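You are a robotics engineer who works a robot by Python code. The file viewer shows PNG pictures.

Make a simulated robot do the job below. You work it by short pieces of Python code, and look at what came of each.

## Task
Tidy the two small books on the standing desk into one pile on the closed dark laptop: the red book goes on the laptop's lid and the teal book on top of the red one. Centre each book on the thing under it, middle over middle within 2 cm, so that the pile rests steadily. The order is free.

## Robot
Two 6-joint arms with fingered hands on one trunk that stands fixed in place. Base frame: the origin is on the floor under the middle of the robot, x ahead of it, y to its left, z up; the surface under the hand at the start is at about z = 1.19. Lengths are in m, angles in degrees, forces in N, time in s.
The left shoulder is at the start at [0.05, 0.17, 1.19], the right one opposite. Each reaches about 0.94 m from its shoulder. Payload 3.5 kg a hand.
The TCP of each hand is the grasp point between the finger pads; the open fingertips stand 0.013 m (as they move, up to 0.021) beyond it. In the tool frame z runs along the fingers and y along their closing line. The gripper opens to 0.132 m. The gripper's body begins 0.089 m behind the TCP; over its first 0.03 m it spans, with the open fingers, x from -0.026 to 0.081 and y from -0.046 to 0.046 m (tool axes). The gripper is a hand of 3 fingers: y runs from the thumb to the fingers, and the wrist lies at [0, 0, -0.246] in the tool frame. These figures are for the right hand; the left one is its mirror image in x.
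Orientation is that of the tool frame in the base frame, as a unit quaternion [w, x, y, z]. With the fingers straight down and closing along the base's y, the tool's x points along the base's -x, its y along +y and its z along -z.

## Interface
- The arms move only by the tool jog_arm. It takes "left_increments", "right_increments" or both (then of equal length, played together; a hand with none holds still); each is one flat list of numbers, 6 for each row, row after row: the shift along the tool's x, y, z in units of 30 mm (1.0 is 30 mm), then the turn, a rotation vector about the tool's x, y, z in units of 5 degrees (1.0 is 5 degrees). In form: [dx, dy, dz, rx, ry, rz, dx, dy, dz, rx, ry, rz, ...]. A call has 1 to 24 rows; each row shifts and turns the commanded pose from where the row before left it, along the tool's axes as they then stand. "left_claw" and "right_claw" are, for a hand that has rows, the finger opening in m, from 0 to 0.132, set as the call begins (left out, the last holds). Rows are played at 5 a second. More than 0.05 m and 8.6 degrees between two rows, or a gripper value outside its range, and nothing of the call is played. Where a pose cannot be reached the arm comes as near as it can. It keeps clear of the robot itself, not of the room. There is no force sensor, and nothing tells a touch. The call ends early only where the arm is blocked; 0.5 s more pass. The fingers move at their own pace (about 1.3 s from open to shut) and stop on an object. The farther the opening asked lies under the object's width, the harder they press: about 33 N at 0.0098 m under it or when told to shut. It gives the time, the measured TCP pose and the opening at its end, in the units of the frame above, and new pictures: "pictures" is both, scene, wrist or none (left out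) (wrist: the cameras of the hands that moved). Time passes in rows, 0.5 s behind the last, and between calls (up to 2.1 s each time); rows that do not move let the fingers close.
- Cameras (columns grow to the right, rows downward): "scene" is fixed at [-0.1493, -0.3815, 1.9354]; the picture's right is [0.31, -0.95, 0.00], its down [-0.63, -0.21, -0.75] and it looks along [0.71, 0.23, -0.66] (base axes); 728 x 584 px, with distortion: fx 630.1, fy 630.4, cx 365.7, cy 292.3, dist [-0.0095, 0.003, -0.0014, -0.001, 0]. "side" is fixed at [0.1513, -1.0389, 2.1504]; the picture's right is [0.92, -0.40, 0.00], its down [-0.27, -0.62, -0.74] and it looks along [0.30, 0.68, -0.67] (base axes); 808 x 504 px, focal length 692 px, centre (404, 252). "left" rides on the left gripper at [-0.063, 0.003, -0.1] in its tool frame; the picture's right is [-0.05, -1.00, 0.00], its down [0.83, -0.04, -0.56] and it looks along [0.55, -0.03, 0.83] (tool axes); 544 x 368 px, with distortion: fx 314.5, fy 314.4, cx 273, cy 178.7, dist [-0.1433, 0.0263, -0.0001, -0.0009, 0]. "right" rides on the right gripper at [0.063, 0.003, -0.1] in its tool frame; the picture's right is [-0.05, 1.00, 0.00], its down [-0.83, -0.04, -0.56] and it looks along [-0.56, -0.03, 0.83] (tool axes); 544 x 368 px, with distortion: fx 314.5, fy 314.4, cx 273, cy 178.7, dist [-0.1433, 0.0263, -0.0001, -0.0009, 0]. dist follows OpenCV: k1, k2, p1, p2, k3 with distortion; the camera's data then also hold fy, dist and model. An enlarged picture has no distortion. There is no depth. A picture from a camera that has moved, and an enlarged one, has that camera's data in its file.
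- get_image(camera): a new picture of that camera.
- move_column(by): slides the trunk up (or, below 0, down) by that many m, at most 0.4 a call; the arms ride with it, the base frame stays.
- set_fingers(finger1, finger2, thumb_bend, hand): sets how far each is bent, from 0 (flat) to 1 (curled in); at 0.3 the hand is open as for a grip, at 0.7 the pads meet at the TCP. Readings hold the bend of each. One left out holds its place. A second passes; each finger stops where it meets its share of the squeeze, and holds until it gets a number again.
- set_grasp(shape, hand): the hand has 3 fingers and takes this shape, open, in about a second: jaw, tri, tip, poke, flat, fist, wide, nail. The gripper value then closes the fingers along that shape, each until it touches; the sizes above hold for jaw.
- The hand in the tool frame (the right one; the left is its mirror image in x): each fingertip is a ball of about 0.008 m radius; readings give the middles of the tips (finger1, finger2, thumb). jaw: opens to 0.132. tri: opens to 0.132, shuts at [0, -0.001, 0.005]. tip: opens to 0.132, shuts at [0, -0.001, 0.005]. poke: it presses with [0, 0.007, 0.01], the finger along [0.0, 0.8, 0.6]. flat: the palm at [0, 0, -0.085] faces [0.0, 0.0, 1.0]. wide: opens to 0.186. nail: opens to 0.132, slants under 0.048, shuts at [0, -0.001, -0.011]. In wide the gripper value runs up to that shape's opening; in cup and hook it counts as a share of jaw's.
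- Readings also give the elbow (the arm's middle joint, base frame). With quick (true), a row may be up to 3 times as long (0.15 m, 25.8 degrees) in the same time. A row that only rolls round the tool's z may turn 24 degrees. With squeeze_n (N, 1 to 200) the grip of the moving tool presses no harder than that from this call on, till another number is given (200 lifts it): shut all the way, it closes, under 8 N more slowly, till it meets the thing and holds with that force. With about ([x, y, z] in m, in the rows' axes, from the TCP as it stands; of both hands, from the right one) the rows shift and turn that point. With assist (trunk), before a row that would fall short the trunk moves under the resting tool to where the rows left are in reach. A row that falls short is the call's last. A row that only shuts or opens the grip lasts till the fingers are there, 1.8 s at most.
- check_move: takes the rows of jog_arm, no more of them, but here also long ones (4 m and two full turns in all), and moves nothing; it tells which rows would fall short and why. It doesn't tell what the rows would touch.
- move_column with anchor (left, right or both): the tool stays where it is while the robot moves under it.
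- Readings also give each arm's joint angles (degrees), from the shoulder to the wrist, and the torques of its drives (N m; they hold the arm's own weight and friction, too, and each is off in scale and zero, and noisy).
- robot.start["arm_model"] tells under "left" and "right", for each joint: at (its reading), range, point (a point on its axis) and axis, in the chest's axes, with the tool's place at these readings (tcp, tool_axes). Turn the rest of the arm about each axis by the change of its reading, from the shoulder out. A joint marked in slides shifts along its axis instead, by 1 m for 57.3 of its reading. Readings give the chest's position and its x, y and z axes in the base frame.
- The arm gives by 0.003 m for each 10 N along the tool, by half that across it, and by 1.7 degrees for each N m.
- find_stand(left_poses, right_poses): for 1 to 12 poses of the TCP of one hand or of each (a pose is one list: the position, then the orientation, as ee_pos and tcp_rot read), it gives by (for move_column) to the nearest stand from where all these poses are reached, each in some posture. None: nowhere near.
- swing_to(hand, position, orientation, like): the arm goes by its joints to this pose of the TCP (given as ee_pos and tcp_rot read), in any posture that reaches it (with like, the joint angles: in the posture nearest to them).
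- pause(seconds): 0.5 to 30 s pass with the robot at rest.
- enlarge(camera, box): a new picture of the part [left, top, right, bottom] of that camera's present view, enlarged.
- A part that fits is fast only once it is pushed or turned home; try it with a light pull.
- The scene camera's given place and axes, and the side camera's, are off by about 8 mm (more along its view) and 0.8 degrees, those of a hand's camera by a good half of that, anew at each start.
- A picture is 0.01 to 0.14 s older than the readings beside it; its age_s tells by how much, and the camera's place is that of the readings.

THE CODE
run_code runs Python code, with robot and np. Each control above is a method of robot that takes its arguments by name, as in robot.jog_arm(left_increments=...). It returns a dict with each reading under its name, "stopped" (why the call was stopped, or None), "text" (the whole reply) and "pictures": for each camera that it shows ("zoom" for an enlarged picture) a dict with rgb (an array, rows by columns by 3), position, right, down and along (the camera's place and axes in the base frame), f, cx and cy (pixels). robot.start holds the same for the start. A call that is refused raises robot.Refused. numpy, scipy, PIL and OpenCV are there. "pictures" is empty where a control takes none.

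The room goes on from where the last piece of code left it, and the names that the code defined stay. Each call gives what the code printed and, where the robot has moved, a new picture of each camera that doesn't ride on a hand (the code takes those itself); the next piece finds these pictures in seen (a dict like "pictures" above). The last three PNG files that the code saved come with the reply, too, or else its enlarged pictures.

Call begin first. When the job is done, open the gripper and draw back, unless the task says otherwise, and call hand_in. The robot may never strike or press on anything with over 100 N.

Request:
begin()

```text
The code runs in /workdir/runs/start0.
time_s: 0.0
left_ee_pos: [0.6455, 0.3863, 1.2198]
left_tcp_rot: [0.0, 0.0, 1.0, 0.001]
left_width: 0.132
left_shape: jaw
left_bend: [0.3, 0.3, 0.3]
left_fingertips: [[-0.0117, 0.0739, 0.0047], [0.0124, 0.074, 0.0046], [0.0007, -0.0747, 0.0046]]
left_joint angles: [20.0, 113.3, 0.0, 15.3, -0.1, -113.3, 69.9]
left_joint torques: [-0.09, 15.63, 0.44, 10.01, -0.02, -0.03, 0.01]
left_elbow: [0.5572, 0.3536, 1.421]
right_ee_pos: [0.684, -0.1697, 1.2198]
right_tcp_rot: [-0.001, 0.0, 1.0, 0.0]
right_width: 0.1318
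right_shape: jaw
right_bend: [0.3, 0.3, 0.3]
right_fingertips: [[0.0116, 0.0746, 0.0047], [-0.0121, 0.074, 0.0047], [-0.0002, -0.0751, 0.0036]]
right_joint angles: [0.0, 113.3, 0.0, 15.4, 0.0, -113.3, -90.0]
right_joint torques: [-0.04, 15.26, 0.34, 9.47, -0.15, 0.16, 0.03]
right_elbow: [0.5882, -0.1692, 1.4247]
trunk travel left (down, up): [-0.675, 0.035]
chest position: [0.0019, 0.0001, 1.1945]
chest axes: [[1.0, 0.0, -0.0012], [0.0, 1.0, -0.0003], [0.0012, 0.0003, 1.0]]
at 0 s; pictures: scene, side
```

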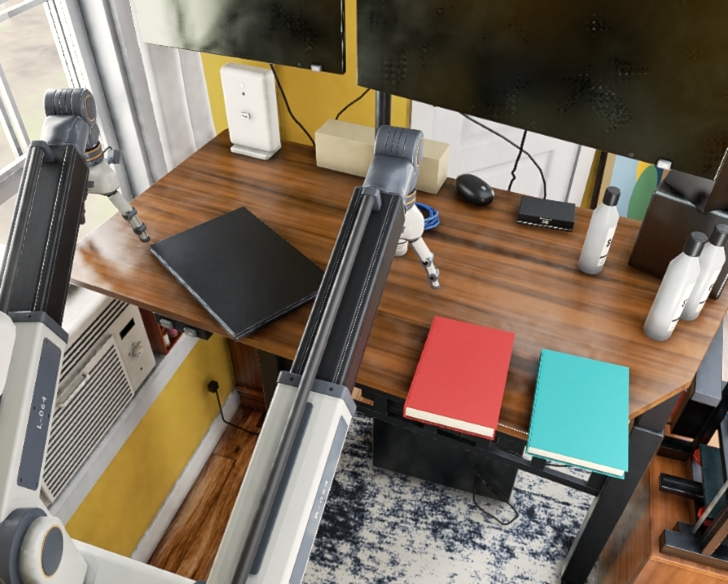

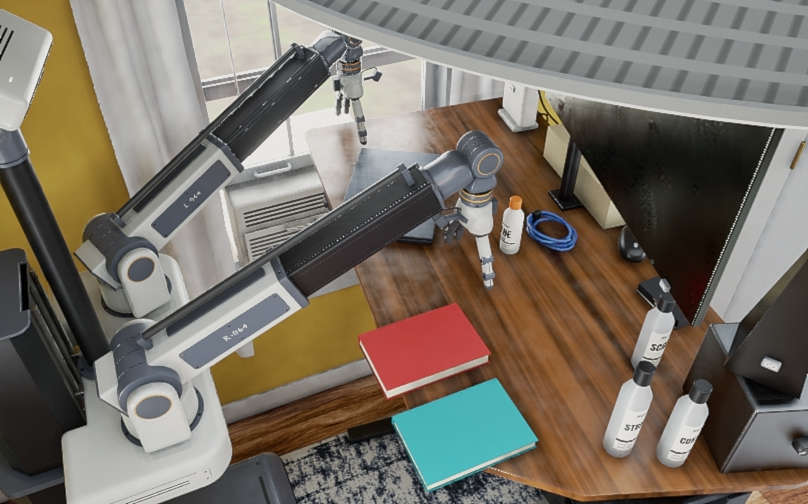

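```python
import json
s=robot.start
print(s.keys())
print(s['arm_model'])
for k,v in s['pictures'].items():
    print(k,{a:b for a,b in v.items() if a!='rgb'})
from PIL import Image
r1=robot.enlarge(camera='scene',box=[380,290,660,500])
r2=robot.enlarge(camera='side',box=[340,280,560,504])
r3=robot.enlarge(camera='scene',box=[130,180,360,360])
for r in (r1,r2,r3): print(r['text'], {a:b for a,b in r['pictures']['zoom'].items() if a!='rgb'})
```

```text
dict_keys(['stopped', 'text', 'time_s', 'left_ee_pos', 'left_tcp_rot', 'left_width', 'left_shape', 'left_bend', 'left_fingertips', 'left_joint angles', 'left_joint torques', 'left_elbow', 'right_ee_pos', 'right_tcp_rot', 'right_width', 'right_shape', 'right_bend', 'right_fingertips', 'right_joint angles', 'right_joint torques', 'right_elbow', 'trunk travel left (down, up)', 'chest position', 'chest axes', 'pictures', 'arm_model'])
{'left': {'at': [20.03, 113.34, 0.0, 15.34, -0.08, -113.26, 69.9], 'range': [[-107.0, 107.0], [38.0, 138.0], [0.0, 0.0], [0.0, 16.0], [-164.0, 164.0], [-115.0, 115.0], [-172.0, 172.0]], 'point': [[0.0488, 0.1697, -0.1351], [0.0486, 0.1697, -0.0051], [0.3073, 0.264, 0.1141], [0.5553, 0.3544, 0.2284], [0.5553, 0.3544, 0.2284], [0.6415, 0.3859, 0.2681], [0.6417, 0.386, 0.2031]], 'axis': [[-0.0012, -0.0003, 1.0], [0.3425, -0.9395, 0.0001], [0.0, 0.0, 0.0], [0.8622, 0.3143, 0.3973], [-0.8622, -0.3143, -0.3973], [0.343, -0.9393, -0.0012], [-0.0021, -0.002, 1.0]], 'slides': [False, False, False, True, False, False, False], 'tcp': [0.6421, 0.3864, 0.0218], 'tool_axes': [[-1.0, 0.0008, -0.0021], [0.0008, 1.0, 0.002], [0.0021, 0.002, -1.0]]}, 'right': {'at': [0.0, 113.28, 0.0, 15.36, 0.0, -113.28, -90.0], 'range': [[-107.0, 107.0], [38.0, 138.0], [0.0, 0.0], [0.0, 16.0], [-164.0, 164.0], [-115.0, 115.0], [-172.0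, 172.0]], 'point': [[0.0488, -0.1703, -0.1352], [0.0486, -0.1703, -0.0052], [0.324, -0.1704, 0.1137], [0.5886, -0.1704, 0.2279], [0.5886, -0.1704, 0.2279], [0.6804, -0.1704, 0.2675], [0.6805, -0.1704, 0.2025]], 'axis': [[0.0012, 0.0003, -1.0], [0.0, -1.0, -0.0003], [0.0, 0.0, 0.0], [0.9181, -0.0001, 0.3964], [0.9181, -0.0001, 0.3964], [0.0, -1.0, -0.0002], [0.0013, 0.0002, -1.0]], 'slides': [False, False, False, True, False, False, False], 'tcp': [0.6807, -0.1703, 0.0212], 'tool_axes': [[-1.0, 0.0001, -0.0013], [0.0001, 1.0, 0.0002], [0.0013, 0.0002, -1.0]]}}
scene {'position': array([-0.1493, -0.3815,  1.9354]), 'right': array([ 0.3123, -0.95  ,  0.    ]), 'down': array([-0.6262, -0.2058, -0.752 ]), 'along': array([ 0.7144,  0.2349, -0.6591]), 'f': 630.1, 'cx': 365.7, 'cy': 292.3, 'fy': 630.4, 'dist': array([-0.0095,  0.003 , -0.0014, -0.001 ,  0.    ]), 'model': 'radial', 'age_s': 0.03}
right {'position': array([ 0.6206, -0.1665,  1.321 ]), 'right': array([ 0.0512,  0.9986, -0.0015]), 'down': array([ 0.8308, -0.0418,  0.5551]), 'along': array([ 0.5543, -0.0296, -0.8318]), 'f': 314.5, 'cx': 273.0, 'cy': 178.7, 'fy': 314.4, 'dist': array([-1.433e-01,  2.630e-02, -1.000e-04, -9.000e-04,  0.000e+00]), 'model': 'radial', 'age_s': 0.048}
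left {'position': array([0.7064, 0.3902, 1.321 ]), 'right': array([ 5.200e-02, -9.987e-01, -4.000e-04]), 'down': array([-0.8302, -0.0434,  0.5558]), 'along': array([-0.555 , -0.0285, -0.8313]), 'f': 314.5, 'cx': 273.0, 'cy': 178.7, 'fy': 314.4, 'dist': array([-1.433e-01,  2.630e-02, -1.000e-04, -9.000e-04,  0.000e+00]), 'model': 'radial', 'age_s': 0.041}
side {'position': array([ 0.1513, -1.0389,  2.1504]), 'right': array([ 0.9159, -0.4014,  0.    ]), 'down': array([-0.2707, -0.6179, -0.7382]), 'along': array([ 0.2963,  0.6761, -0.6746]), 'f': 692.4, 'cx': 404.0, 'cy': 252.0, 'age_s': 0.028}
2.58 times; it has an f, cx and cy of its own {'position': array([-0.1493, -0.3815,  1.9354]), 'right': array([ 0.3123, -0.95  ,  0.    ]), 'down': array([-0.6262, -0.2058, -0.752 ]), 'along': array([ 0.7144,  0.2349, -0.6591]), 'f': 1628.8, 'cx': -37.0, 'cy': 23.4, 'age_s': 0.03}
2.25 times; it has an f, cx and cy of its own {'position': array([ 0.1513, -1.0389,  2.1504]), 'right': array([ 0.9159, -0.4014,  0.    ]), 'down': array([-0.2707, -0.6179, -0.7382]), 'along': array([ 0.2963,  0.6761, -0.6746]), 'f': 1557.8, 'cx': 300.5, 'cy': -63.0, 'age_s': 0.028}
3.16 times; it has an f, cx and cy of its own {'position': array([-0.1493, -0.3815,  1.9354]), 'right': array([ 0.3123, -0.95  ,  0.    ]), 'down': array([-0.6262, -0.2058, -0.752 ]), 'along': array([ 0.7144,  0.2349, -0.6591]), 'f': 1993.1, 'cx': 745.9, 'cy': 360.6, 'age_s': 0.03}
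at 0 s; pictures: 002_zoom.png, 003_zoom.png, 004_zoom.png
```

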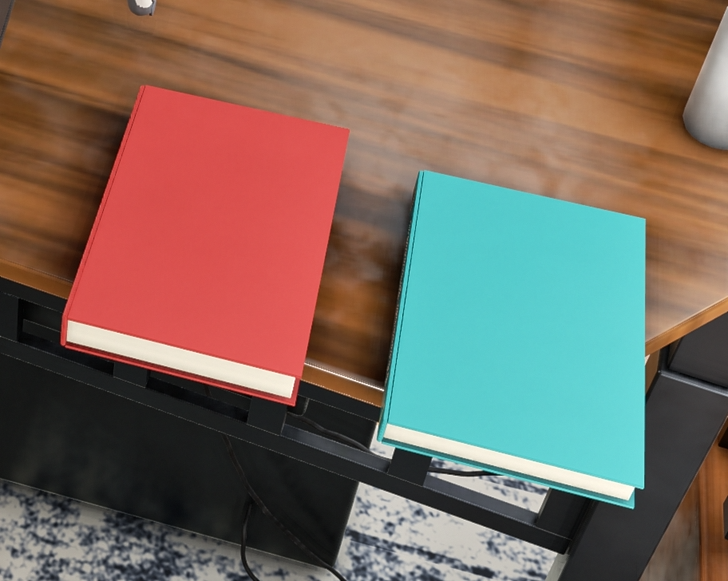

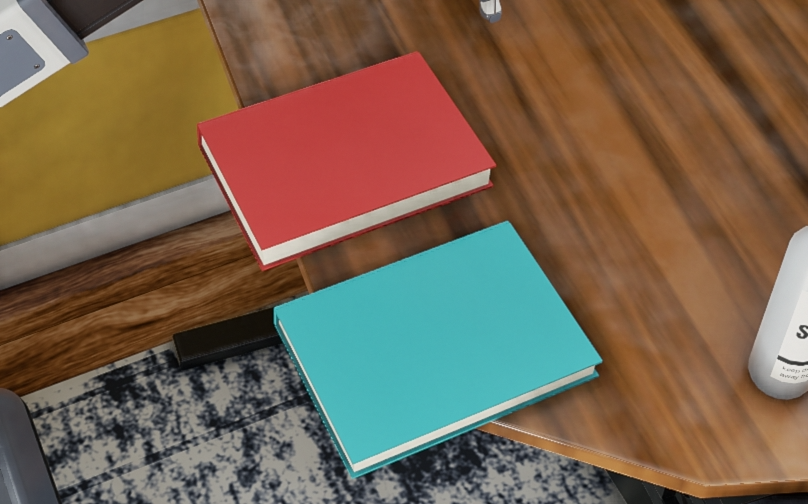

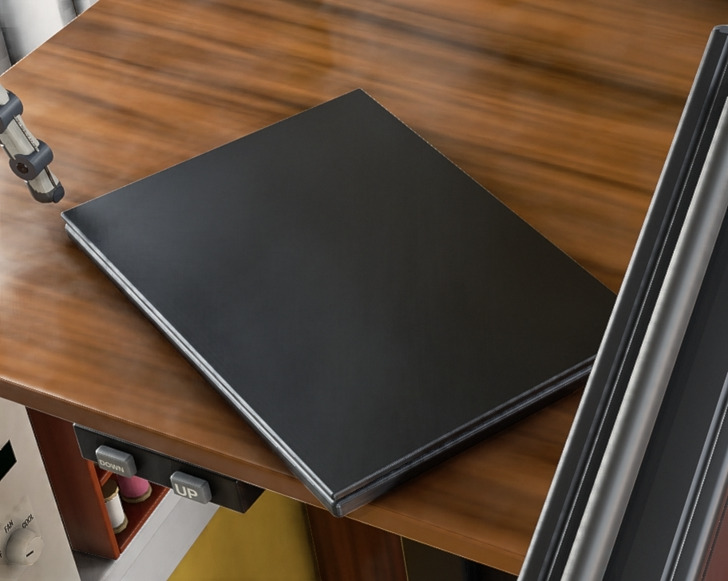

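```python
import cv2
from scipy.spatial.transform import Rotation as Rot
def ray(c,u,v):
    if 'dist' in c and c.get('dist') is not None:
        K=np.array([[c['f'],0,c['cx']],[0,c.get('fy',c['f']),c['cy']],[0,0,1]])
        p=cv2.undistortPoints(np.array([[[u,v]]],float),K,np.array(c['dist']))[0,0]
        x,y=p
    else:
        x=(u-c['cx'])/c['f'];y=(v-c['cy'])/c['f']
    d=x*np.array(c['right'])+y*np.array(c['down'])+np.array(c['along'])
    return np.array(c['position']),d/np.linalg.norm(d)
def onz(c,u,v,z):
    o,d=ray(c,u,v);return o+d*(z-o[2])/d[2]
def tri(*obs):
    A=np.zeros((3,3));b=np.zeros(3);rs=[]
    for c,u,v in obs:
        o,d=ray(c,u,v);M=np.eye(3)-np.outer(d,d);A+=M;b+=M@o;rs.append((o,M))
    p=np.linalg.solve(A,b)
    return p,max(np.linalg.norm(M@(p-o)) for o,M in rs)
def proj(c,p):
    d=np.array(p)-c['position'];x,y,z=d@c['right'],d@c['down'],d@c['along']
    if 'dist' in c and c.get('dist') is not None:
        K=np.array([[c['f'],0,c['cx']],[0,c.get('fy',c['f']),c['cy']],[0,0,1]])
        return cv2.projectPoints(np.array([[x,y,z]]),np.zeros(3),np.zeros(3),K,np.array(c['dist']))[0][0,0]
    return np.array([c['cx']+c['f']*x/z,c['cy']+c['f']*y/z])
np.set_printoptions(precision=4,suppress=True)
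c1=r1['pictures']['zoom'];c2=r2['pictures']['zoom'];c3=r3['pictures']['zoom']
red=[((142,85),(417,52)),((349,129),(495,166)),((300,377),(260,250)),((63,317),(198,124))]
teal=[((420,171),(508,221)),((646,218),(602,362)),((644,488),(351,460)),((381,423),(274,308))]
for nm,l in (('red',red),('teal',teal)):
    P=[]
    for a,b in l:
        p,e=tri((c1,*a),(c2,*b));print(nm,p,round(e,4));P.append(p)
    P=np.array(P);print(P.mean(0),[np.linalg.norm(P[i]-P[(i+1)%4]) for i in range(4)])
print('red bottom',tri((c1,296,405),(c2,263,269)),'teal bottom',tri((c1,634,507),(c2,355,477)))
for uv in [(62,213),(360,89),(335,497)]: print(onz(c3,*uv,1.205))
for k in('left','right'):Image.fromarray(s['pictures'][k]['rgb']).save(k+'.png')
```

```text
red [ 0.6021 -0.2577  1.2127] 0.0085
red [ 0.6035 -0.3896  1.2123] 0.0089
red [ 0.4065 -0.3912  1.2132] 0.0083
red [ 0.4074 -0.2591  1.2122] 0.0075
[ 0.5049 -0.3244  1.2126] [np.float64(0.13185702308153338), np.float64(0.197003589214552), np.float64(0.1321313569507408), np.float64(0.19469725298880688)]
teal [ 0.5897 -0.4357  1.2046] 0.008
teal [ 0.5907 -0.5681  1.2054] 0.009
teal [ 0.3976 -0.5683  1.2082] 0.0072
teal [ 0.3982 -0.4365  1.2041] 0.0075
[ 0.4941 -0.5022  1.2056] [np.float64(0.1324068083759922), np.float64(0.19315488678470705), np.float64(0.13183013296688664), np.float64(0.19152082893801745)]
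red bottom (array([ 0.4078, -0.3919,  1.1882]), np.float64(0.007272102782836075)) teal bottom (array([ 0.4008, -0.5693,  1.1859]), np.float64(0.007529805123300337))
[0.6419 0.3159 1.205 ]
[0.8208 0.2049 1.205 ]
[0.4748 0.0468 1.205 ]
at 0 s; pictures: left.png, right.png
```

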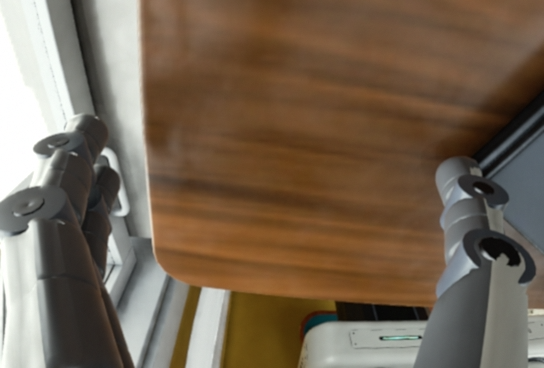

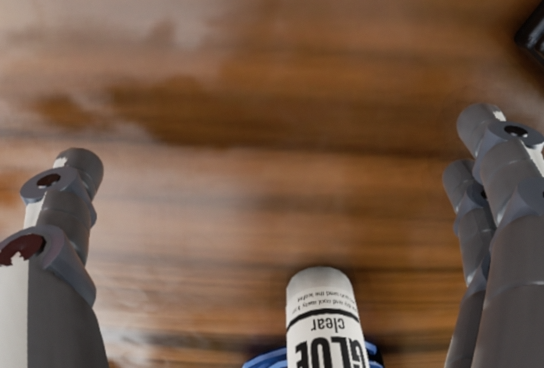

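```python
def q2R(q): return Rot.from_quat([q[1],q[2],q[3],q[0]]).as_matrix()
def R2q(R):
    x,y,z,w=Rot.from_matrix(R).as_quat();return [float(w),float(x),float(y),float(z)]
ST={'r':s}
def upd(r):
    ST['r']=r;return r
def pose(h):
    r=ST['r'];return np.array(r[h+'_ee_pos']),q2R(r[h+'_tcp_rot'])
def rows_between(p0,R0,p1,R1,step=0.025,astep=5,nmin=1):
    rv=Rot.from_matrix(R0.T@R1).as_rotvec()
    n=int(max(nmin,np.ceil(np.linalg.norm(p1-p0)/step),np.ceil(np.degrees(np.linalg.norm(rv))/astep)))
    out=[];R=R0
    for i in range(n):
        d=R.T@(p1-p0)/n
        out+=list(d/0.03)+list(np.degrees(rv/n)/5)
        R=R@Rot.from_rotvec(rv/n).as_matrix()
    return [float(x) for x in out]
def show(r,h):
    print('t',r['time_s'],'stopped',r['stopped'],'pos',r[h+'_ee_pos'],'rot',r[h+'_tcp_rot'],'w',r[h+'_width'],'J',r[h+'_joint angles'],'chest',r['chest position'])
Rdown=np.diag([-1.,1,-1])
def Rt(yaw=0,tilt=0):
    # tilt>0: fingers point forward (along yaw direction)
    return Rot.from_euler('z',yaw,degrees=True).as_matrix()@Rot.from_euler('y',-tilt,degrees=True).as_matrix()@Rdown
print(Rt(0,20)[:,2])
ra=robot.enlarge(camera='scene',box=[360,190,480,300])
rb=robot.enlarge(camera='side',box=[420,170,540,300])
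rc=robot.enlarge(camera='side',box=[300,50,420,160])
```

```text
[ 0.342   0.     -0.9397]
at 0 s; pictures: 005_zoom.png, 006_zoom.png, 007_zoom.png
```

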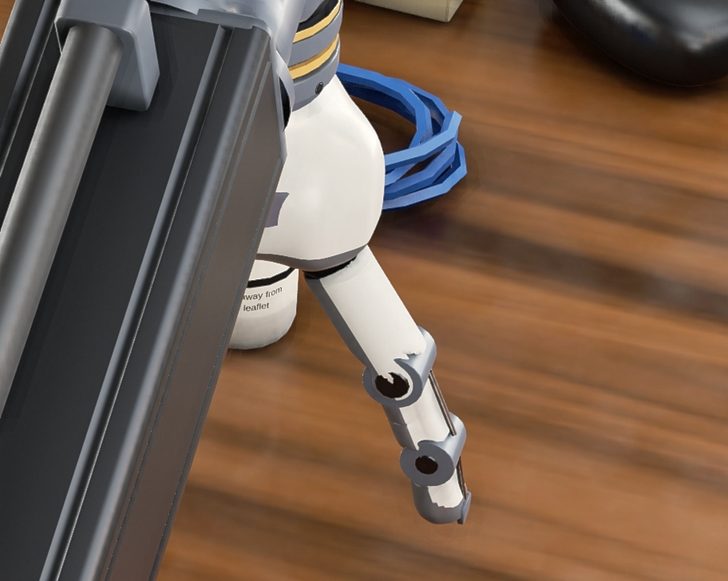

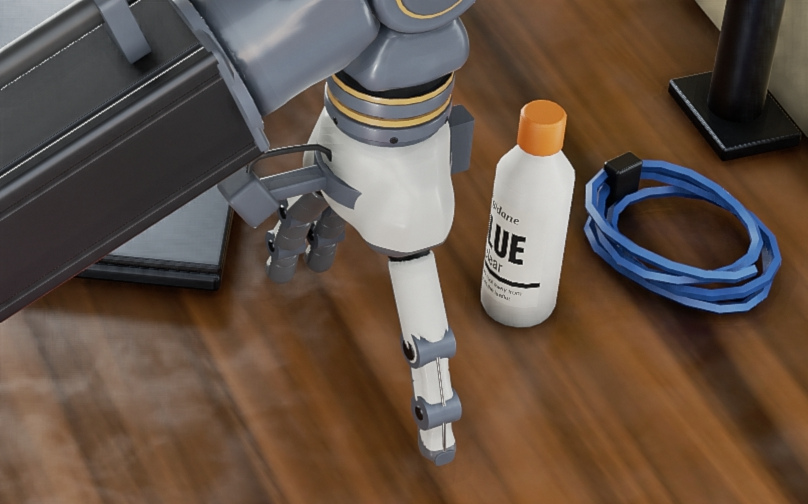

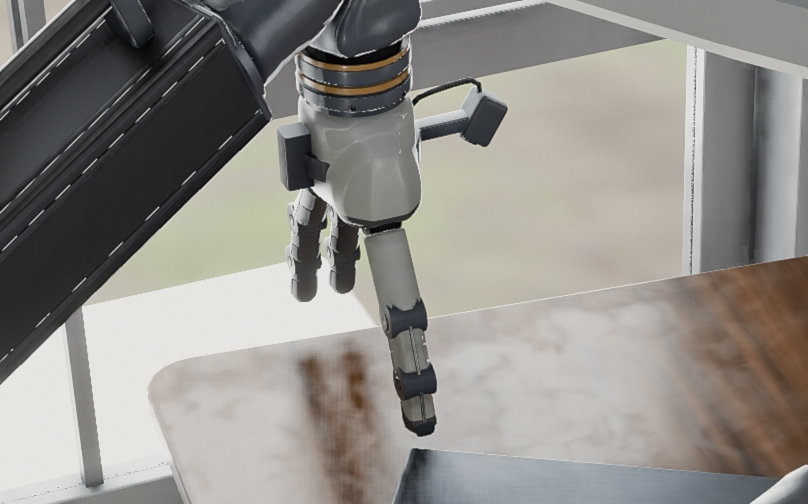

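```python
ca=ra['pictures']['zoom'];cb=rb['pictures']['zoom']
def onx(c,u,v,x):
    o,d=ray(c,u,v);return o+d*(x-o[0])/d[0]
print('base',onx(ca,335,262,0.684));print('j2',onx(ca,391,385,0.675));print('j3',onx(ca,427,465,0.675));print('tip',onx(ca,438,502,0.684))
print('glue base',onz(cb,520,305,1.187), 'laptop corner',onz(cb,221,277,1.205))
print('tri tip',tri((ca,438,502),(cb,437,447)))
def P(p,R): return [float(x) for x in p]+R2q(R)
for tilt in (0,5,10,15,20):
    for nm,p,yaw in (('red',[.505,-.324,1.205],0),('redup',[.505,-.324,1.27],0),('teal',[.494,-.502,1.203],0),('tealup',[.494,-.502,1.29],0),('lap',[.648,.126,1.25],58),('lapup',[.648,.126,1.29],58),('lap',[.648,.126,1.25],-32),('lapup',[.648,.126,1.29],-32)):
        R=Rt(yaw,tilt);w=np.array(p)-0.246*R[:,2];d=w-np.array([0.05,-0.17,1.19+0.035])
        print(tilt,nm,yaw,'R %.3f'%np.linalg.norm(d),'wpitch %.1f'%np.degrees(np.arccos(d@R[:,2]/np.linalg.norm(d))))
print(robot.find_stand(right_poses=[P([.505,-.324,1.205],Rt(0,10)),P([.505,-.324,1.27],Rt(0,10)),P([.648,.126,1.28],Rt(58,10))])['text'])
```

```text
base [ 0.684  -0.1936  1.3072]
j2 [ 0.675  -0.2164  1.27  ]
j3 [ 0.675  -0.2304  1.2402]
tip [ 0.684  -0.2335  1.2179]
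glue base [ 0.7797 -0.1521  1.187 ] laptop corner [ 0.6337 -0.0857  1.205 ]
tri tip (array([ 0.6832, -0.2372,  1.2086]), np.float64(0.008722972962688157))
0 red 0 R 0.531 wpitch 115.2
0 redup 0 R 0.562 wpitch 121.2
0 teal 0 R 0.598 wpitch 112.0
0 tealup 0 R 0.636 wpitch 119.3
0 lap 58 R 0.720 wpitch 112.1
0 lapup 58 R 0.736 wpitch 115.0
0 lap -32 R 0.720 wpitch 112.1
0 lapup -32 R 0.736 wpitch 115.0
5 red 0 R 0.512 wpitch 111.3
5 redup 0 R 0.544 wpitch 117.5
5 teal 0 R 0.582 wpitch 108.6
5 tealup 0 R 0.620 wpitch 116.0
5 lap 58 R 0.703 wpitch 108.4
5 lapup 58 R 0.719 wpitch 111.3
5 lap -32 R 0.710 wpitch 109.8
5 lapup -32 R 0.726 wpitch 112.7
10 red 0 R 0.493 wpitch 107.4
10 redup 0 R 0.526 wpitch 113.7
10 teal 0 R 0.565 wpitch 105.1
10 tealup 0 R 0.605 wpitch 112.7
10 lap 58 R 0.686 wpitch 104.5
10 lapup 58 R 0.702 wpitch 107.5
10 lap -32 R 0.699 wpitch 107.5
10 lapup -32 R 0.715 wpitch 110.4
15 red 0 R 0.474 wpitch 103.3
15 redup 0 R 0.507 wpitch 109.8
15 teal 0 R 0.549 wpitch 101.5
15 tealup 0 R 0.589 wpitch 109.2
15 lap 58 R 0.668 wpitch 100.6
15 lapup 58 R 0.684 wpitch 103.7
15 lap -32 R 0.688 wpitch 105.1
15 lapup -32 R 0.704 wpitch 108.0
20 red 0 R 0.454 wpitch 99.1
20 redup 0 R 0.487 wpitch 105.8
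20 teal 0 R 0.532 wpitch 97.9
20 tealup 0 R 0.572 wpitch 105.7
20 lap 58 R 0.650 wpitch 96.6
20 lapup 58 R 0.667 wpitch 99.7
20 lap -32 R 0.677 wpitch 102.8
20 lapup -32 R 0.694 wpitch 105.7
by: None
at 0 s; pictures: scene, side
```

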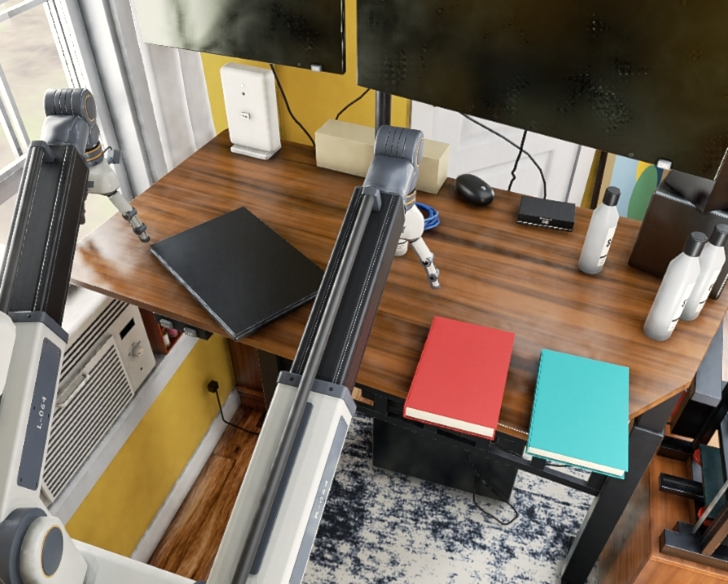

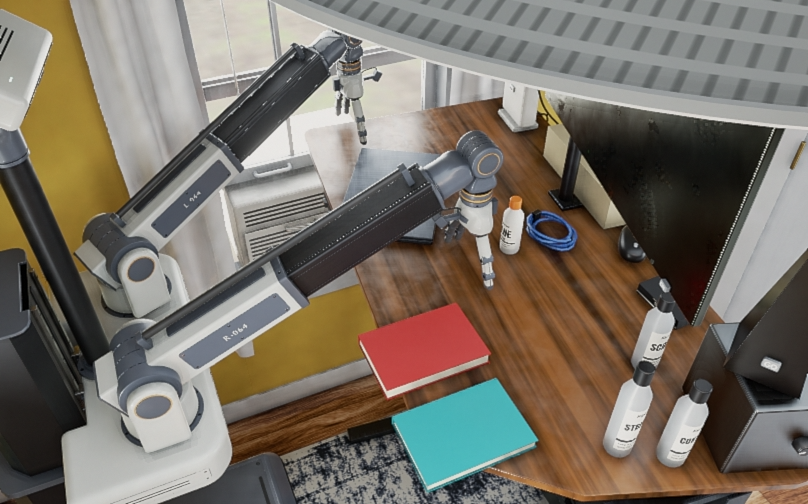

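```python
r=upd(robot.move_column(by=0.035));show(r,'right');print(r['trunk travel left (down, up)'])
def go(h,p,R,step=0.025,astep=5,claw=None,pics='none',check=True,hold=0,**kw):
    p0,R0=pose(h)
    rows=rows_between(p0,R0,np.array(p,float),R,step,astep)+[0.0]*6*hold
    if check:
        for i in range(0,1):
            c=robot.check_move(**{h+'_increments':rows[:144]})
            print('check:',c['text'][:300])
    r=None
    for i in range(0,len(rows),144):
        a={h+'_increments':rows[i:i+144],'pictures':pics if i+144>=len(rows) else 'none'}
        if claw is not None:a[h+'_claw']=claw
        a.update(kw)
        r=upd(robot.jog_arm(**a))
        if r['stopped']:break
    show(r,h);return r
p0,R0=pose('right')
c=robot.check_move(right_increments=rows_between(p0,R0,np.array([0.60,-0.25,1.31]),Rt(0,20)));print(c)
```

```text
t 1.1 stopped None pos [0.6838, -0.1706, 1.2546] rot [-0.001, 0.0, 1.0, 0.0] w 0.1318 J [0.0, 113.4, 0.0, 15.4, 0.0, -113.5, -90.0] chest [0.0008, 0.0002, 1.2288]
[-0.71, 0.0]
{'stopped': None, 'text': 'every row is in reach\nright fingertips at the last pose, as now bent (base frame): [[0.589, -0.175, 1.301], [0.611, -0.175, 1.309], [0.6, -0.324, 1.306]]', 'every row is in reach': '', 'right fingertips at the last pose, as now bent (base frame)': [[0.589, -0.175, 1.301], [0.611, -0.175, 1.309], [0.6, -0.324, 1.306]], 'pictures': {}}
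at 1 s; pictures: scene, side
```

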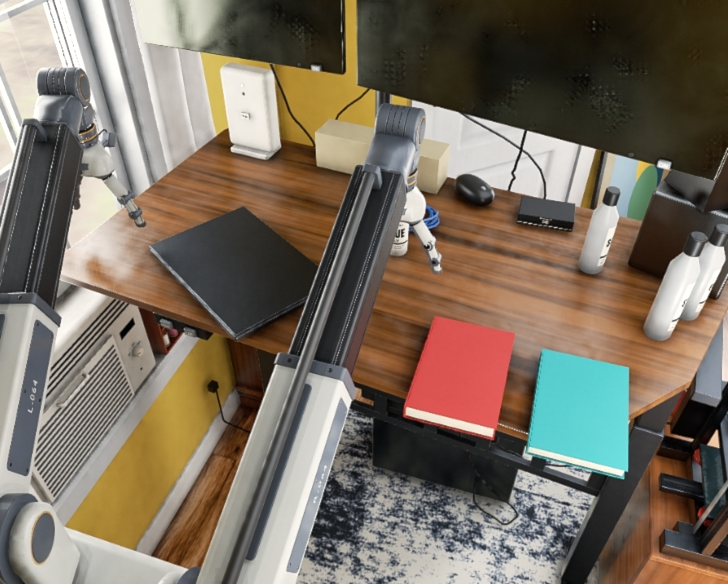

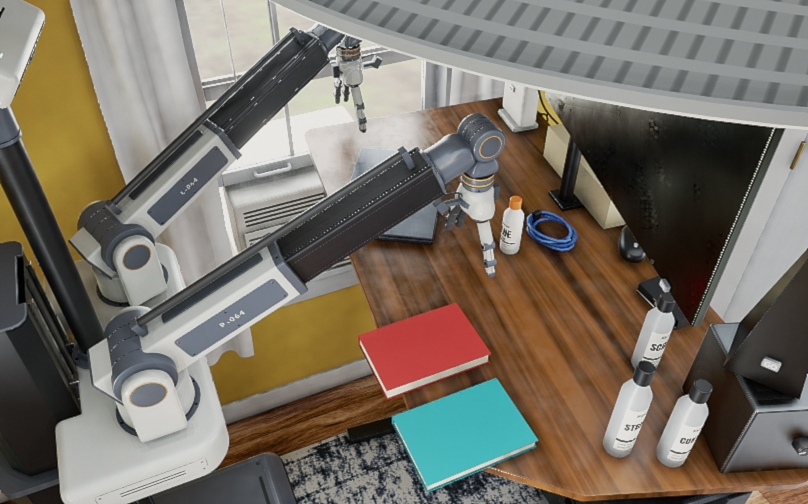

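```python
r=go('right',[0.60,-0.25,1.31],Rt(0,20))
r=go('right',[0.505,-0.324,1.30],Rt(0,18),pics='wrist')
w1=r['pictures']['right'];Image.fromarray(w1['rgb']).save('w1.png')
z1=robot.enlarge(camera='right',box=[0,0,544,368])['pictures']['zoom'];print({a:b for a,b in z1.items() if a!='rgb'})
Image.fromarray(z1['rgb']).save('z1.png')
```

```text
check: every row is in reach
right fingertips at the last pose, as now bent (base frame): [[0.589, -0.175, 1.301], [0.611, -0.175, 1.309], [0.6, -0.324, 1.306]]
t 3.6 stopped None pos [0.5984, -0.2499, 1.3044] rot [0.173, 0.0, 0.985, -0.001] w 0.1318 J [9.7, 123.3, 0.0, 8.1, 3.4, -103.6, -98.5] chest [0.0004, 0.0001, 1.2289]
check: every row is in reach
right fingertips at the last pose, as now bent (base frame): [[0.495, -0.249, 1.297], [0.518, -0.249, 1.304], [0.506, -0.398, 1.301]]
t 5.1 stopped None pos [0.5053, -0.3231, 1.3047] rot [0.16, -0.003, 0.987, 0.002] w 0.1318 J [22.3, 127.4, 0.0, 5.2, 7.5, -110.2, -108.9] chest [0.0005, 0.0001, 1.2289]
{'position': array([ 0.4127, -0.321 ,  1.3804]), 'right': array([0.0456, 0.9988, 0.0184]), 'down': array([ 0.6137, -0.0425,  0.7885]), 'along': array([ 0.7883, -0.0246, -0.6149]), 'f': 264.0, 'cx': 271.8, 'cy': 179.6, 'age_s': 0.02}
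at 5 s; pictures: scene, side, w1.png, z1.png
```

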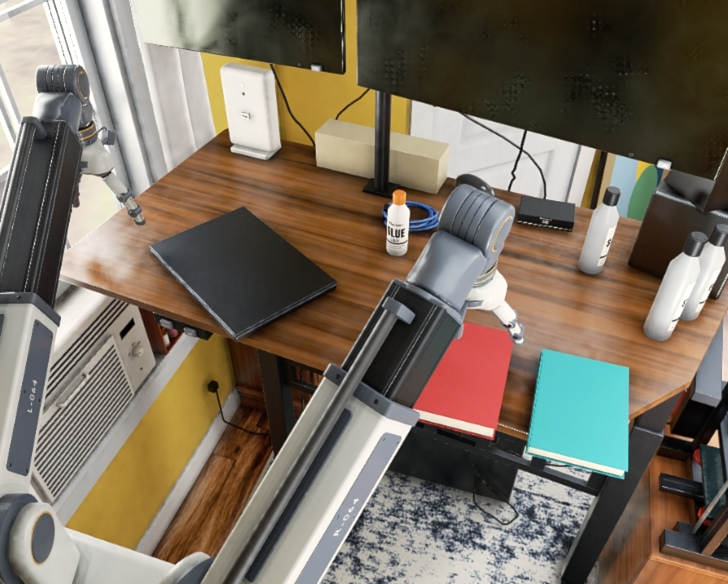

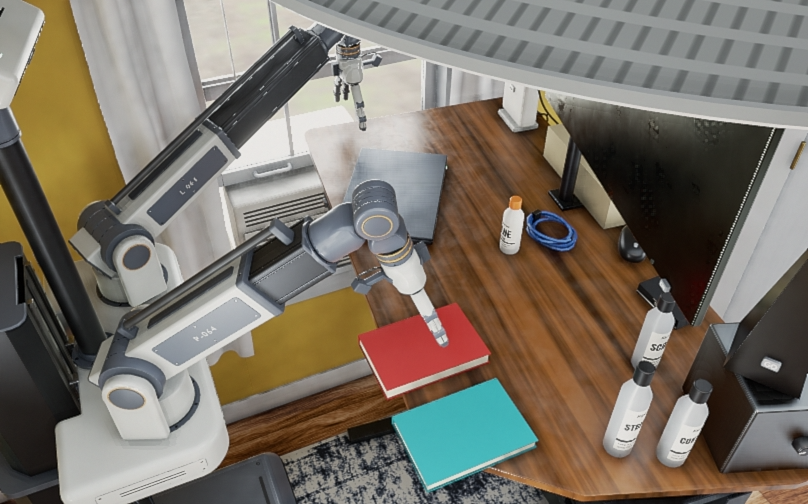

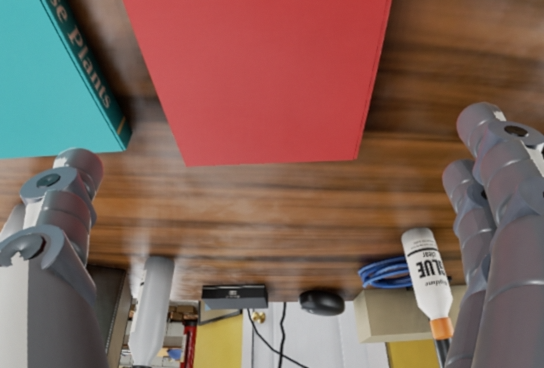

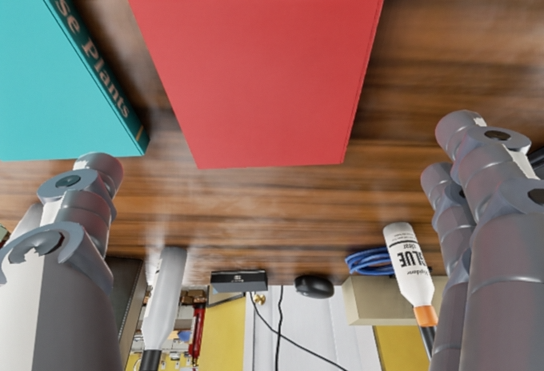

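```python
r=upd(robot.pause(seconds=0.5));show(r,'right')
z1=robot.enlarge(camera='right',box=[100,0,420,216])['pictures']['zoom'];print({a:b for a,b in z1.items() if a!='rgb'})
l1=robot.enlarge(camera='scene',box=[135,185,355,361])['pictures']['zoom']
l2=robot.enlarge(camera='side',box=[320,135,490,255])['pictures']['zoom']
```

```text
t 5.6 stopped None pos [0.5054, -0.3231, 1.3045] rot [0.159, -0.002, 0.987, 0.001] w 0.1318 J [22.2, 127.4, 0.0, 5.2, 7.4, -110.2, -108.8] chest [0.0004, 0.0, 1.2289]
{'position': array([ 0.4128, -0.3209,  1.3803]), 'right': array([0.0462, 0.9988, 0.0178]), 'down': array([ 0.6144, -0.0424,  0.7879]), 'along': array([ 0.7876, -0.0254, -0.6157]), 'f': 487.8, 'cx': 295.2, 'cy': 307.9, 'age_s': 0.028}
at 6 s; pictures: scene, side, 020_zoom.png, 021_zoom.png, 022_zoom.png
```

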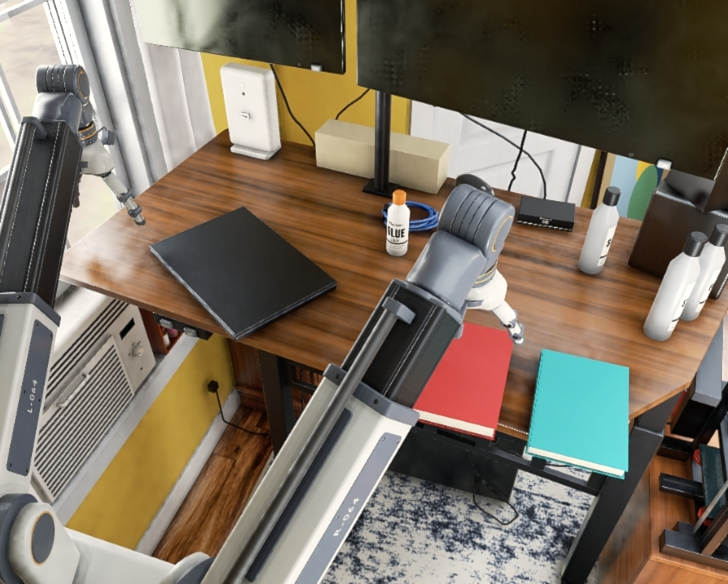

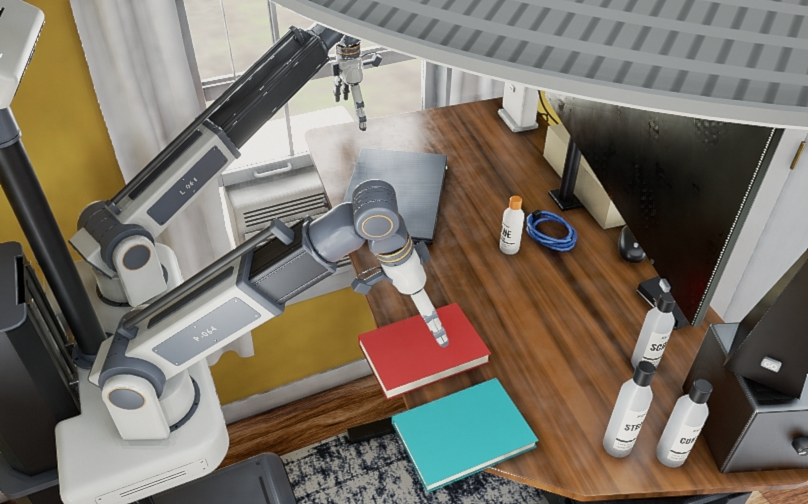

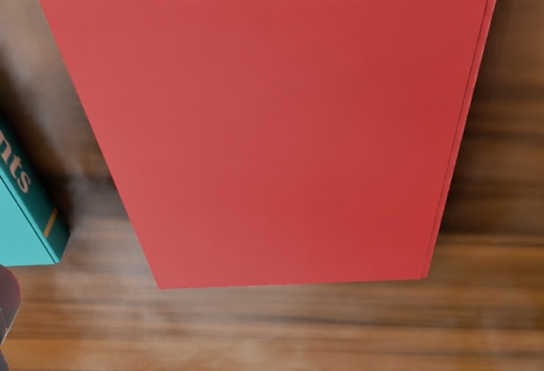

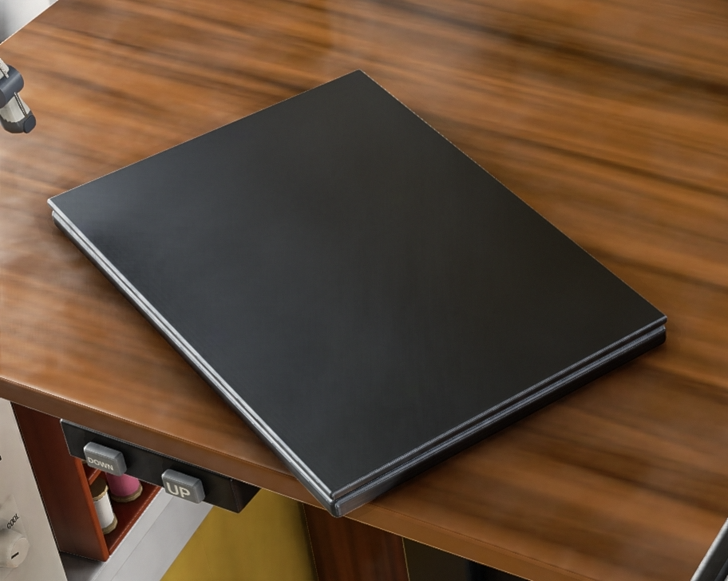

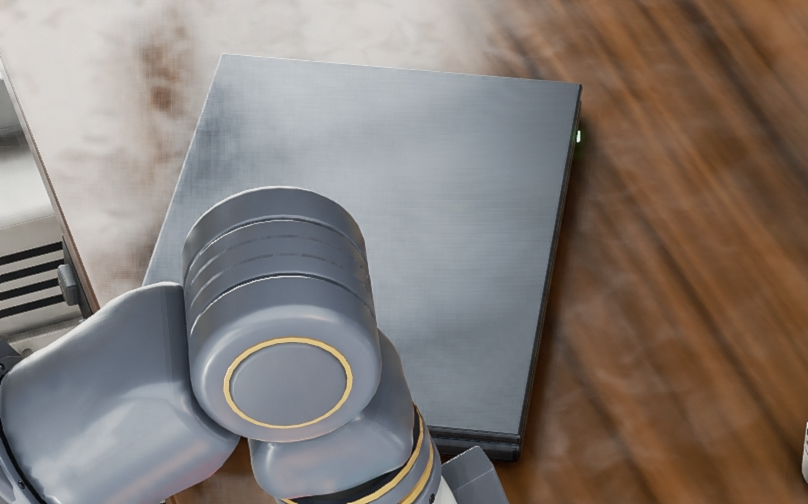

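```python
from scipy.optimize import least_squares
cc=rc['pictures']['zoom']
def tipw(r,h,i): return np.array(r[h+'_ee_pos'])+q2R(r[h+'_tcp_rot'])@np.array(r[h+'_fingertips'][i])
OBS=[] # (camname, cam, Rtool or None, pointname, u,v, sigma px)
for nm,l in (('r',red),('t',teal)):
    for i,(a,b) in enumerate(l):
        OBS+= [('scene',c1,None,nm+str(i),*a,1.5),('side',c2,None,nm+str(i),*b,1.5)]
OBS+=[('scene',c1,None,'rb',296,405,2),('side',c2,None,'rb',263,269,2),('scene',c1,None,'tb',634,507,2),('side',c2,None,'tb',355,477,2)]
for i,uv in enumerate([(48,200),(360,70),(667,316),(333,496)]):OBS.append(('scene',l1,None,'L%d'%i,*uv,2))
for i,uv in enumerate([(222,54),(581,85),(520,435)]):OBS.append(('side',l2,None,'L%d'%i,*uv,2))
Rw=pose('right')[1]
OBS+=[('right',z1,Rw,'r0',428,278,1.5),('right',z1,Rw,'r1',160,289,1.5),('right',z1,Rw,'t0',59,263,2)]
KN={'thR':tipw(s,'right',2),'thL':tipw(s,'left',2)}
OBS+=[('scene',ca,None,'thR',438,500,6),('side',cb,None,'thR',437,443,8),('side',cc,None,'thL',419,417,8)]
# fingertips seen by the hand camera
KN['h1']=tipw(r,'right',0);KN['h2']=tipw(r,'right',1);KN['h3']=tipw(r,'right',2)
zf=robot.enlarge(camera='right',box=[0,0,544,368])['pictures']['zoom']
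for k in('h1','h2','h3'):print(k,proj(zf,KN[k]))
def corr(c,e,Rtool=None):
    d=dict(c);t=e[:3];w=e[3:]
    if Rtool is not None:t=Rtool@t;w=Rtool@w
    Q=Rot.from_rotvec(w).as_matrix()
    d['position']=c['position']+t
    for k in('right','down','along'):d[k]=Q@c[k]
    return d
def BA(OBS,KN,cams=('scene','side','right','left'),extra=None):
    names=sorted({o[3] for o in OBS if o[3] not in KN})
    x0=[np.zeros(6*len(cams))]
    for n in names:
        ob=[(o[1],o[4],o[5]) for o in OBS if o[3]==n]
        x0.append(tri(*ob)[0] if len(ob)>1 else onz(*ob[0],1.2))
    x0=np.concatenate(x0)
    def un(x):
        E={c:x[6*i:6*i+6] for i,c in enumerate(cams)}
        Pn=dict(KN);Pn.update({n:x[6*len(cams)+3*i:][:3] for i,n in enumerate(names)});return E,Pn
    def f(x):
        E,Pn=un(x);res=[]
        for cn,c,Rtl,n,u,v,sg in OBS: res+=list((proj(corr(c,E[cn],Rtl),Pn[n])-[u,v])/sg)
        for cn in cams:
            k=1 if cn in('scene','side') else 0.55
            res+=list(E[cn][:3]/(0.006*k))+list(E[cn][3:]/np.radians(0.55*k))
        for g in 'rtL':
            zs=np.array([Pn[g+str(i)][2] for i in range(4)]);res+=list((zs-zs.mean())/0.0005)
        if extra:res+=extra(Pn)
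        return np.array(res)
    o=least_squares(f,x0,x_scale=0.001);E,Pn=un(o.x);print('cost',o.cost,len(o.fun))
    return E,Pn,o
E,Pn,o=BA(OBS,KN)
def rep():
    for k,v in E.items():print(k,v[:3],np.degrees(v[3:]))
    for g in 'rtL':
        Q=np.array([Pn[g+str(i)] for i in range(4)]);print(g,Q,'centre',Q.mean(0),[round(float(np.linalg.norm(Q[i]-Q[(i+1)%4])),4) for i in range(4)],'yaw',np.degrees(np.arctan2(*(Q[0]+Q[1]-Q[2]-Q[3])[[1,0]])))
    print(Pn['rb'],Pn['tb'])
rep()
```

```text
h1 [443.1909 137.655 ]
h2 [426.9464 182.5907]
h3 [114.9584 176.9242]
cost 8.052258874049356 102
scene [-0.0002 -0.0026 -0.0013] [-0.0876  0.1022 -0.5528]
side [-0.0012  0.0028  0.003 ] [ 0.1388 -0.2238 -0.2182]
right [-0.0042 -0.0027  0.003 ] [ 0.078  -0.0771  0.0096]
left [ 0.  0. -0.] [ 0. -0. -0.]
r [[ 0.599  -0.2652  1.2224]
 [ 0.599  -0.3963  1.2223]
 [ 0.4044 -0.3962  1.2224]
 [ 0.4056 -0.2659  1.2223]] centre [ 0.502  -0.3309  1.2223] [0.1311, 0.1947, 0.1303, 0.1935] yaw 0.07771659990400795
t [[ 0.5846 -0.4423  1.2152]
 [ 0.5855 -0.5729  1.2152]
 [ 0.3949 -0.5715  1.2154]
 [ 0.3947 -0.4413  1.2151]] centre [ 0.4899 -0.507   1.2152] [0.1306, 0.1906, 0.1302, 0.1898] yaw -0.34536707111729975
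L [[ 0.628   0.2887  1.218 ]
 [ 0.8027  0.1783  1.2179]
 [ 0.6401 -0.0803  1.2179]
 [ 0.4637  0.0281  1.2179]] centre [0.6336 0.1037 1.2179] [0.2066, 0.3054, 0.207, 0.3081] yaw 57.803323170238365
[ 0.4052 -0.3971  1.198 ] [ 0.3974 -0.5725  1.195 ]
at 6 s; pictures: 024_zoom.png
```

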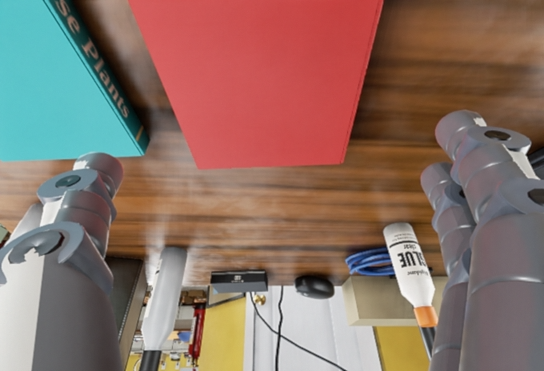

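```python
def go(h,p,R,step=0.025,astep=5,claw=None,pics='none',check=True,hold=2,**kw):
    p0,R0=pose(h)
    rows=rows_between(p0,R0,np.array(p,float),R,step,astep)+[0.0]*6*hold
    if check:
        big=rows_between(p0,R0,np.array(p,float),R,0.04,8)
        c=robot.check_move(**{h+'_increments':big[:144]})
        if 'every row is in reach' not in c['text']:
            print('NOT MOVED check:',c['text']);raise RuntimeError('reach')
    r=None
    for i in range(0,len(rows),144):
        a={h+'_increments':rows[i:i+144],'pictures':pics if i+144>=len(rows) else 'none'}
        if claw is not None:a[h+'_claw']=claw
        a.update(kw)
        r=upd(robot.jog_arm(**a))
        if r['stopped']:break
    show(r,h);return r
def zoom(cam,box=None,name=None):
    if box is None: box=[0,0,544,368]
    z=robot.enlarge(camera=cam,box=[int(b) for b in box])['pictures']['zoom']
    if name:Image.fromarray(z['rgb']).save(name+'.png')
    return z
def zoomat(cam,p,half=40,name=None):
    c=s['pictures'][cam];u,v=proj(corr(c,E[cam]),p);H,W=c['rgb'].shape[:2];hw=half*W/H
    return zoom(cam,[max(0,u-hw),max(0,v-half),min(W,u+hw),min(H,v+half)],name)
r=go('right',[0.49,-0.42,1.275],Rt(0,14))
rB=r;zB=zoom('right',name='zB');RB=pose('right')[1]
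zBs=zoomat('scene',tipw(r,'right',2),49,'zBs');zBd=zoomat('side',tipw(r,'right',2),42,'zBd')
print(proj(corr(zBs,E['scene']),tipw(r,'right',2)),proj(corr(zBd,E['side']),tipw(r,'right',2)))
for k in ('r0','r1','t0','t1'):print(k,proj(corr(zB,E['right'],RB),Pn[k]))
```

```text
t 7.0 stopped None pos [0.4891, -0.4211, 1.2743] rot [0.122, 0.0, 0.993, 0.001] w 0.1318 J [33.6, 122.2, 0.0, 6.7, 8.3, -110.2, -119.9] chest [0.0004, -0.0001, 1.2289]
[365.5495 291.4952] [405.7774 252.343 ]
r0 [463.3445 205.2814]
r1 [309.4169 211.0366]
t0 [255.3838 196.4025]
t1 [105.9093 202.9654]
at 7 s; pictures: scene, side, zB.png, zBs.png, zBd.png
```

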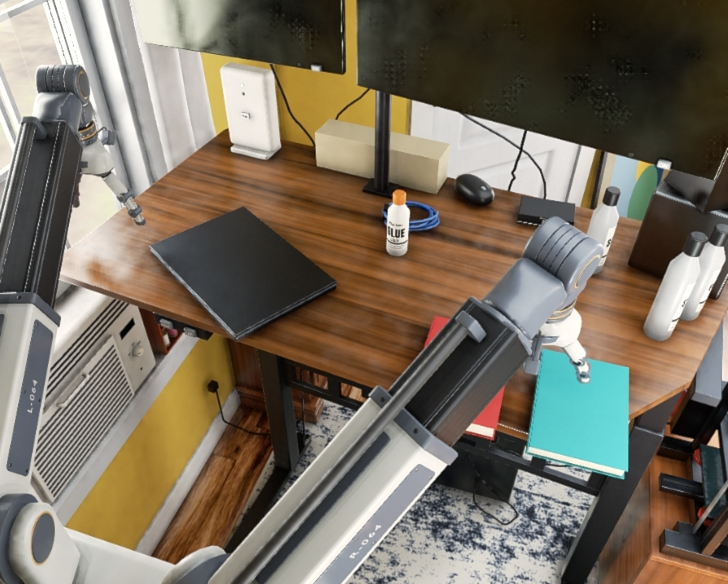

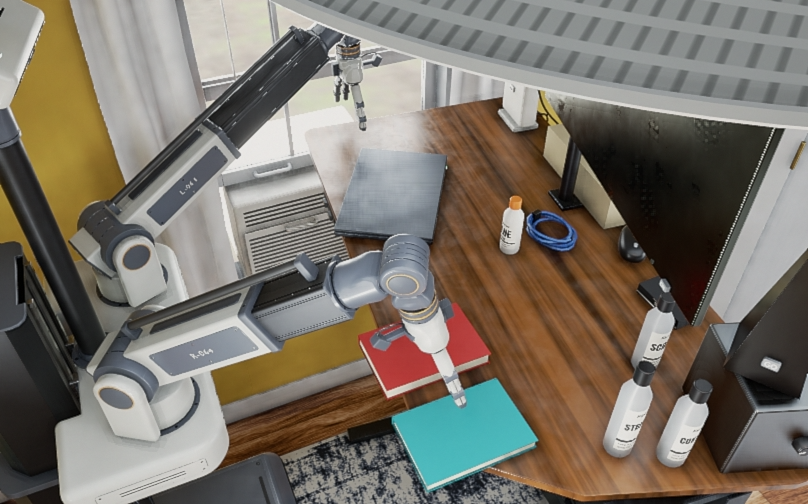

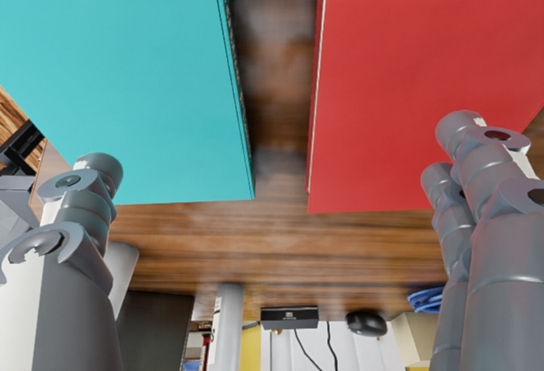

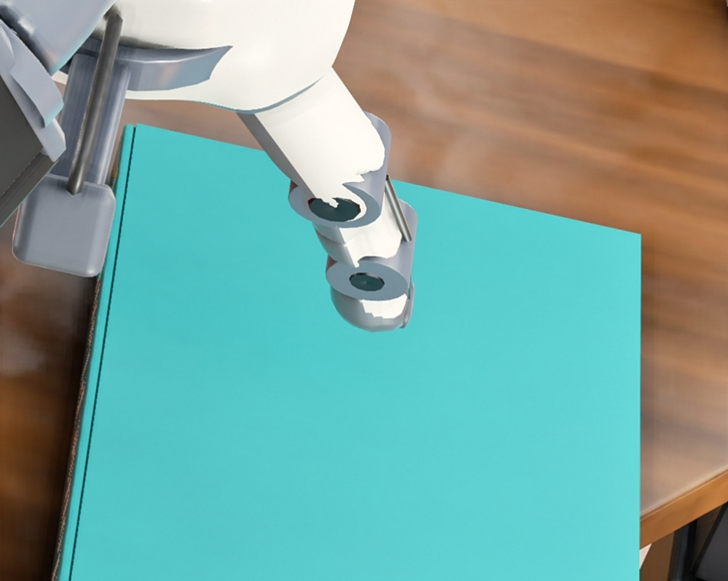

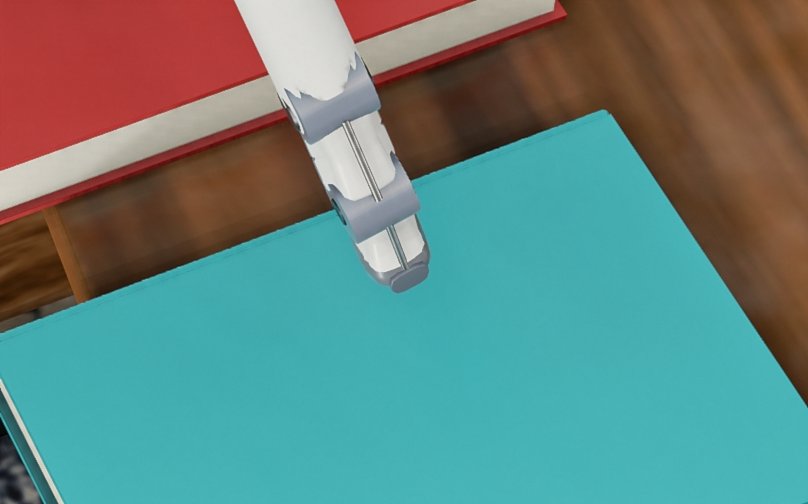

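```python
KN['thB']=tipw(rB,'right',2)
OBS+=[('scene',zBs,None,'thB',368,297,4),('side',zBd,None,'thB',397,257,5),('right',zB,RB,'r1',308,214,1),('right',zB,RB,'t0',255,199,1)]
OBS+=[('right',zf,Rw,'h1',456,133,4),('right',zf,Rw,'h2',440,181,4),('right',zf,Rw,'h3',103,173,4)]
E,Pn,o=BA(OBS,KN);rep()
l3=zoom('side',[320,140,490,246])
for i in range(4):print(proj(corr(l3,E['side']),Pn['L%d'%i]))
zB2=zoom('right',[220,140,370,240])
for k in ('r1','t0'):print(k,proj(corr(zB2,E['right'],RB),Pn[k]))
```

```text
cost 13.360610108452734 116
scene [ 0.0008 -0.0026 -0.0018] [-0.1665  0.0789 -0.3835]
side [0.0011 0.003  0.0037] [ 0.0447 -0.3178 -0.0482]
right [-0.0053 -0.0008  0.0059] [ 0.2712 -0.1231 -0.2053]
left [ 0. -0.  0.] [ 0. -0.  0.]
r [[ 0.601  -0.2636  1.2204]
 [ 0.6023 -0.3951  1.2204]
 [ 0.4069 -0.3956  1.2205]
 [ 0.4076 -0.265   1.2204]] centre [ 0.5044 -0.3298  1.2204] [0.1315, 0.1954, 0.1306, 0.1935] yaw 0.2679739487300085
t [[ 0.5876 -0.441   1.2138]
 [ 0.5889 -0.5721  1.2137]
 [ 0.3978 -0.5713  1.214 ]
 [ 0.3972 -0.4409  1.2136]] centre [ 0.4929 -0.5063  1.2138] [0.131, 0.191, 0.1304, 0.1905] yaw -0.12751811423431714
L [[ 0.6286  0.291   1.2157]
 [ 0.8042  0.1812  1.2157]
 [ 0.6422 -0.0782  1.2157]
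 [ 0.4649  0.0297  1.2157]] centre [0.635  0.1059 1.2157] [0.207, 0.3058, 0.2075, 0.3084] yaw 57.97772571728788
[ 0.4076 -0.3966  1.1962] [ 0.4003 -0.5724  1.1935]
[198.2373  37.2047]
[604.1562  72.4222]
[534.9462 469.3745]
[ 64.8502 426.4971]
r1 [346.9404 284.2839]
t0 [118.4994 222.4554]
at 7 s; pictures: 031_zoom.png, 032_zoom.png
```

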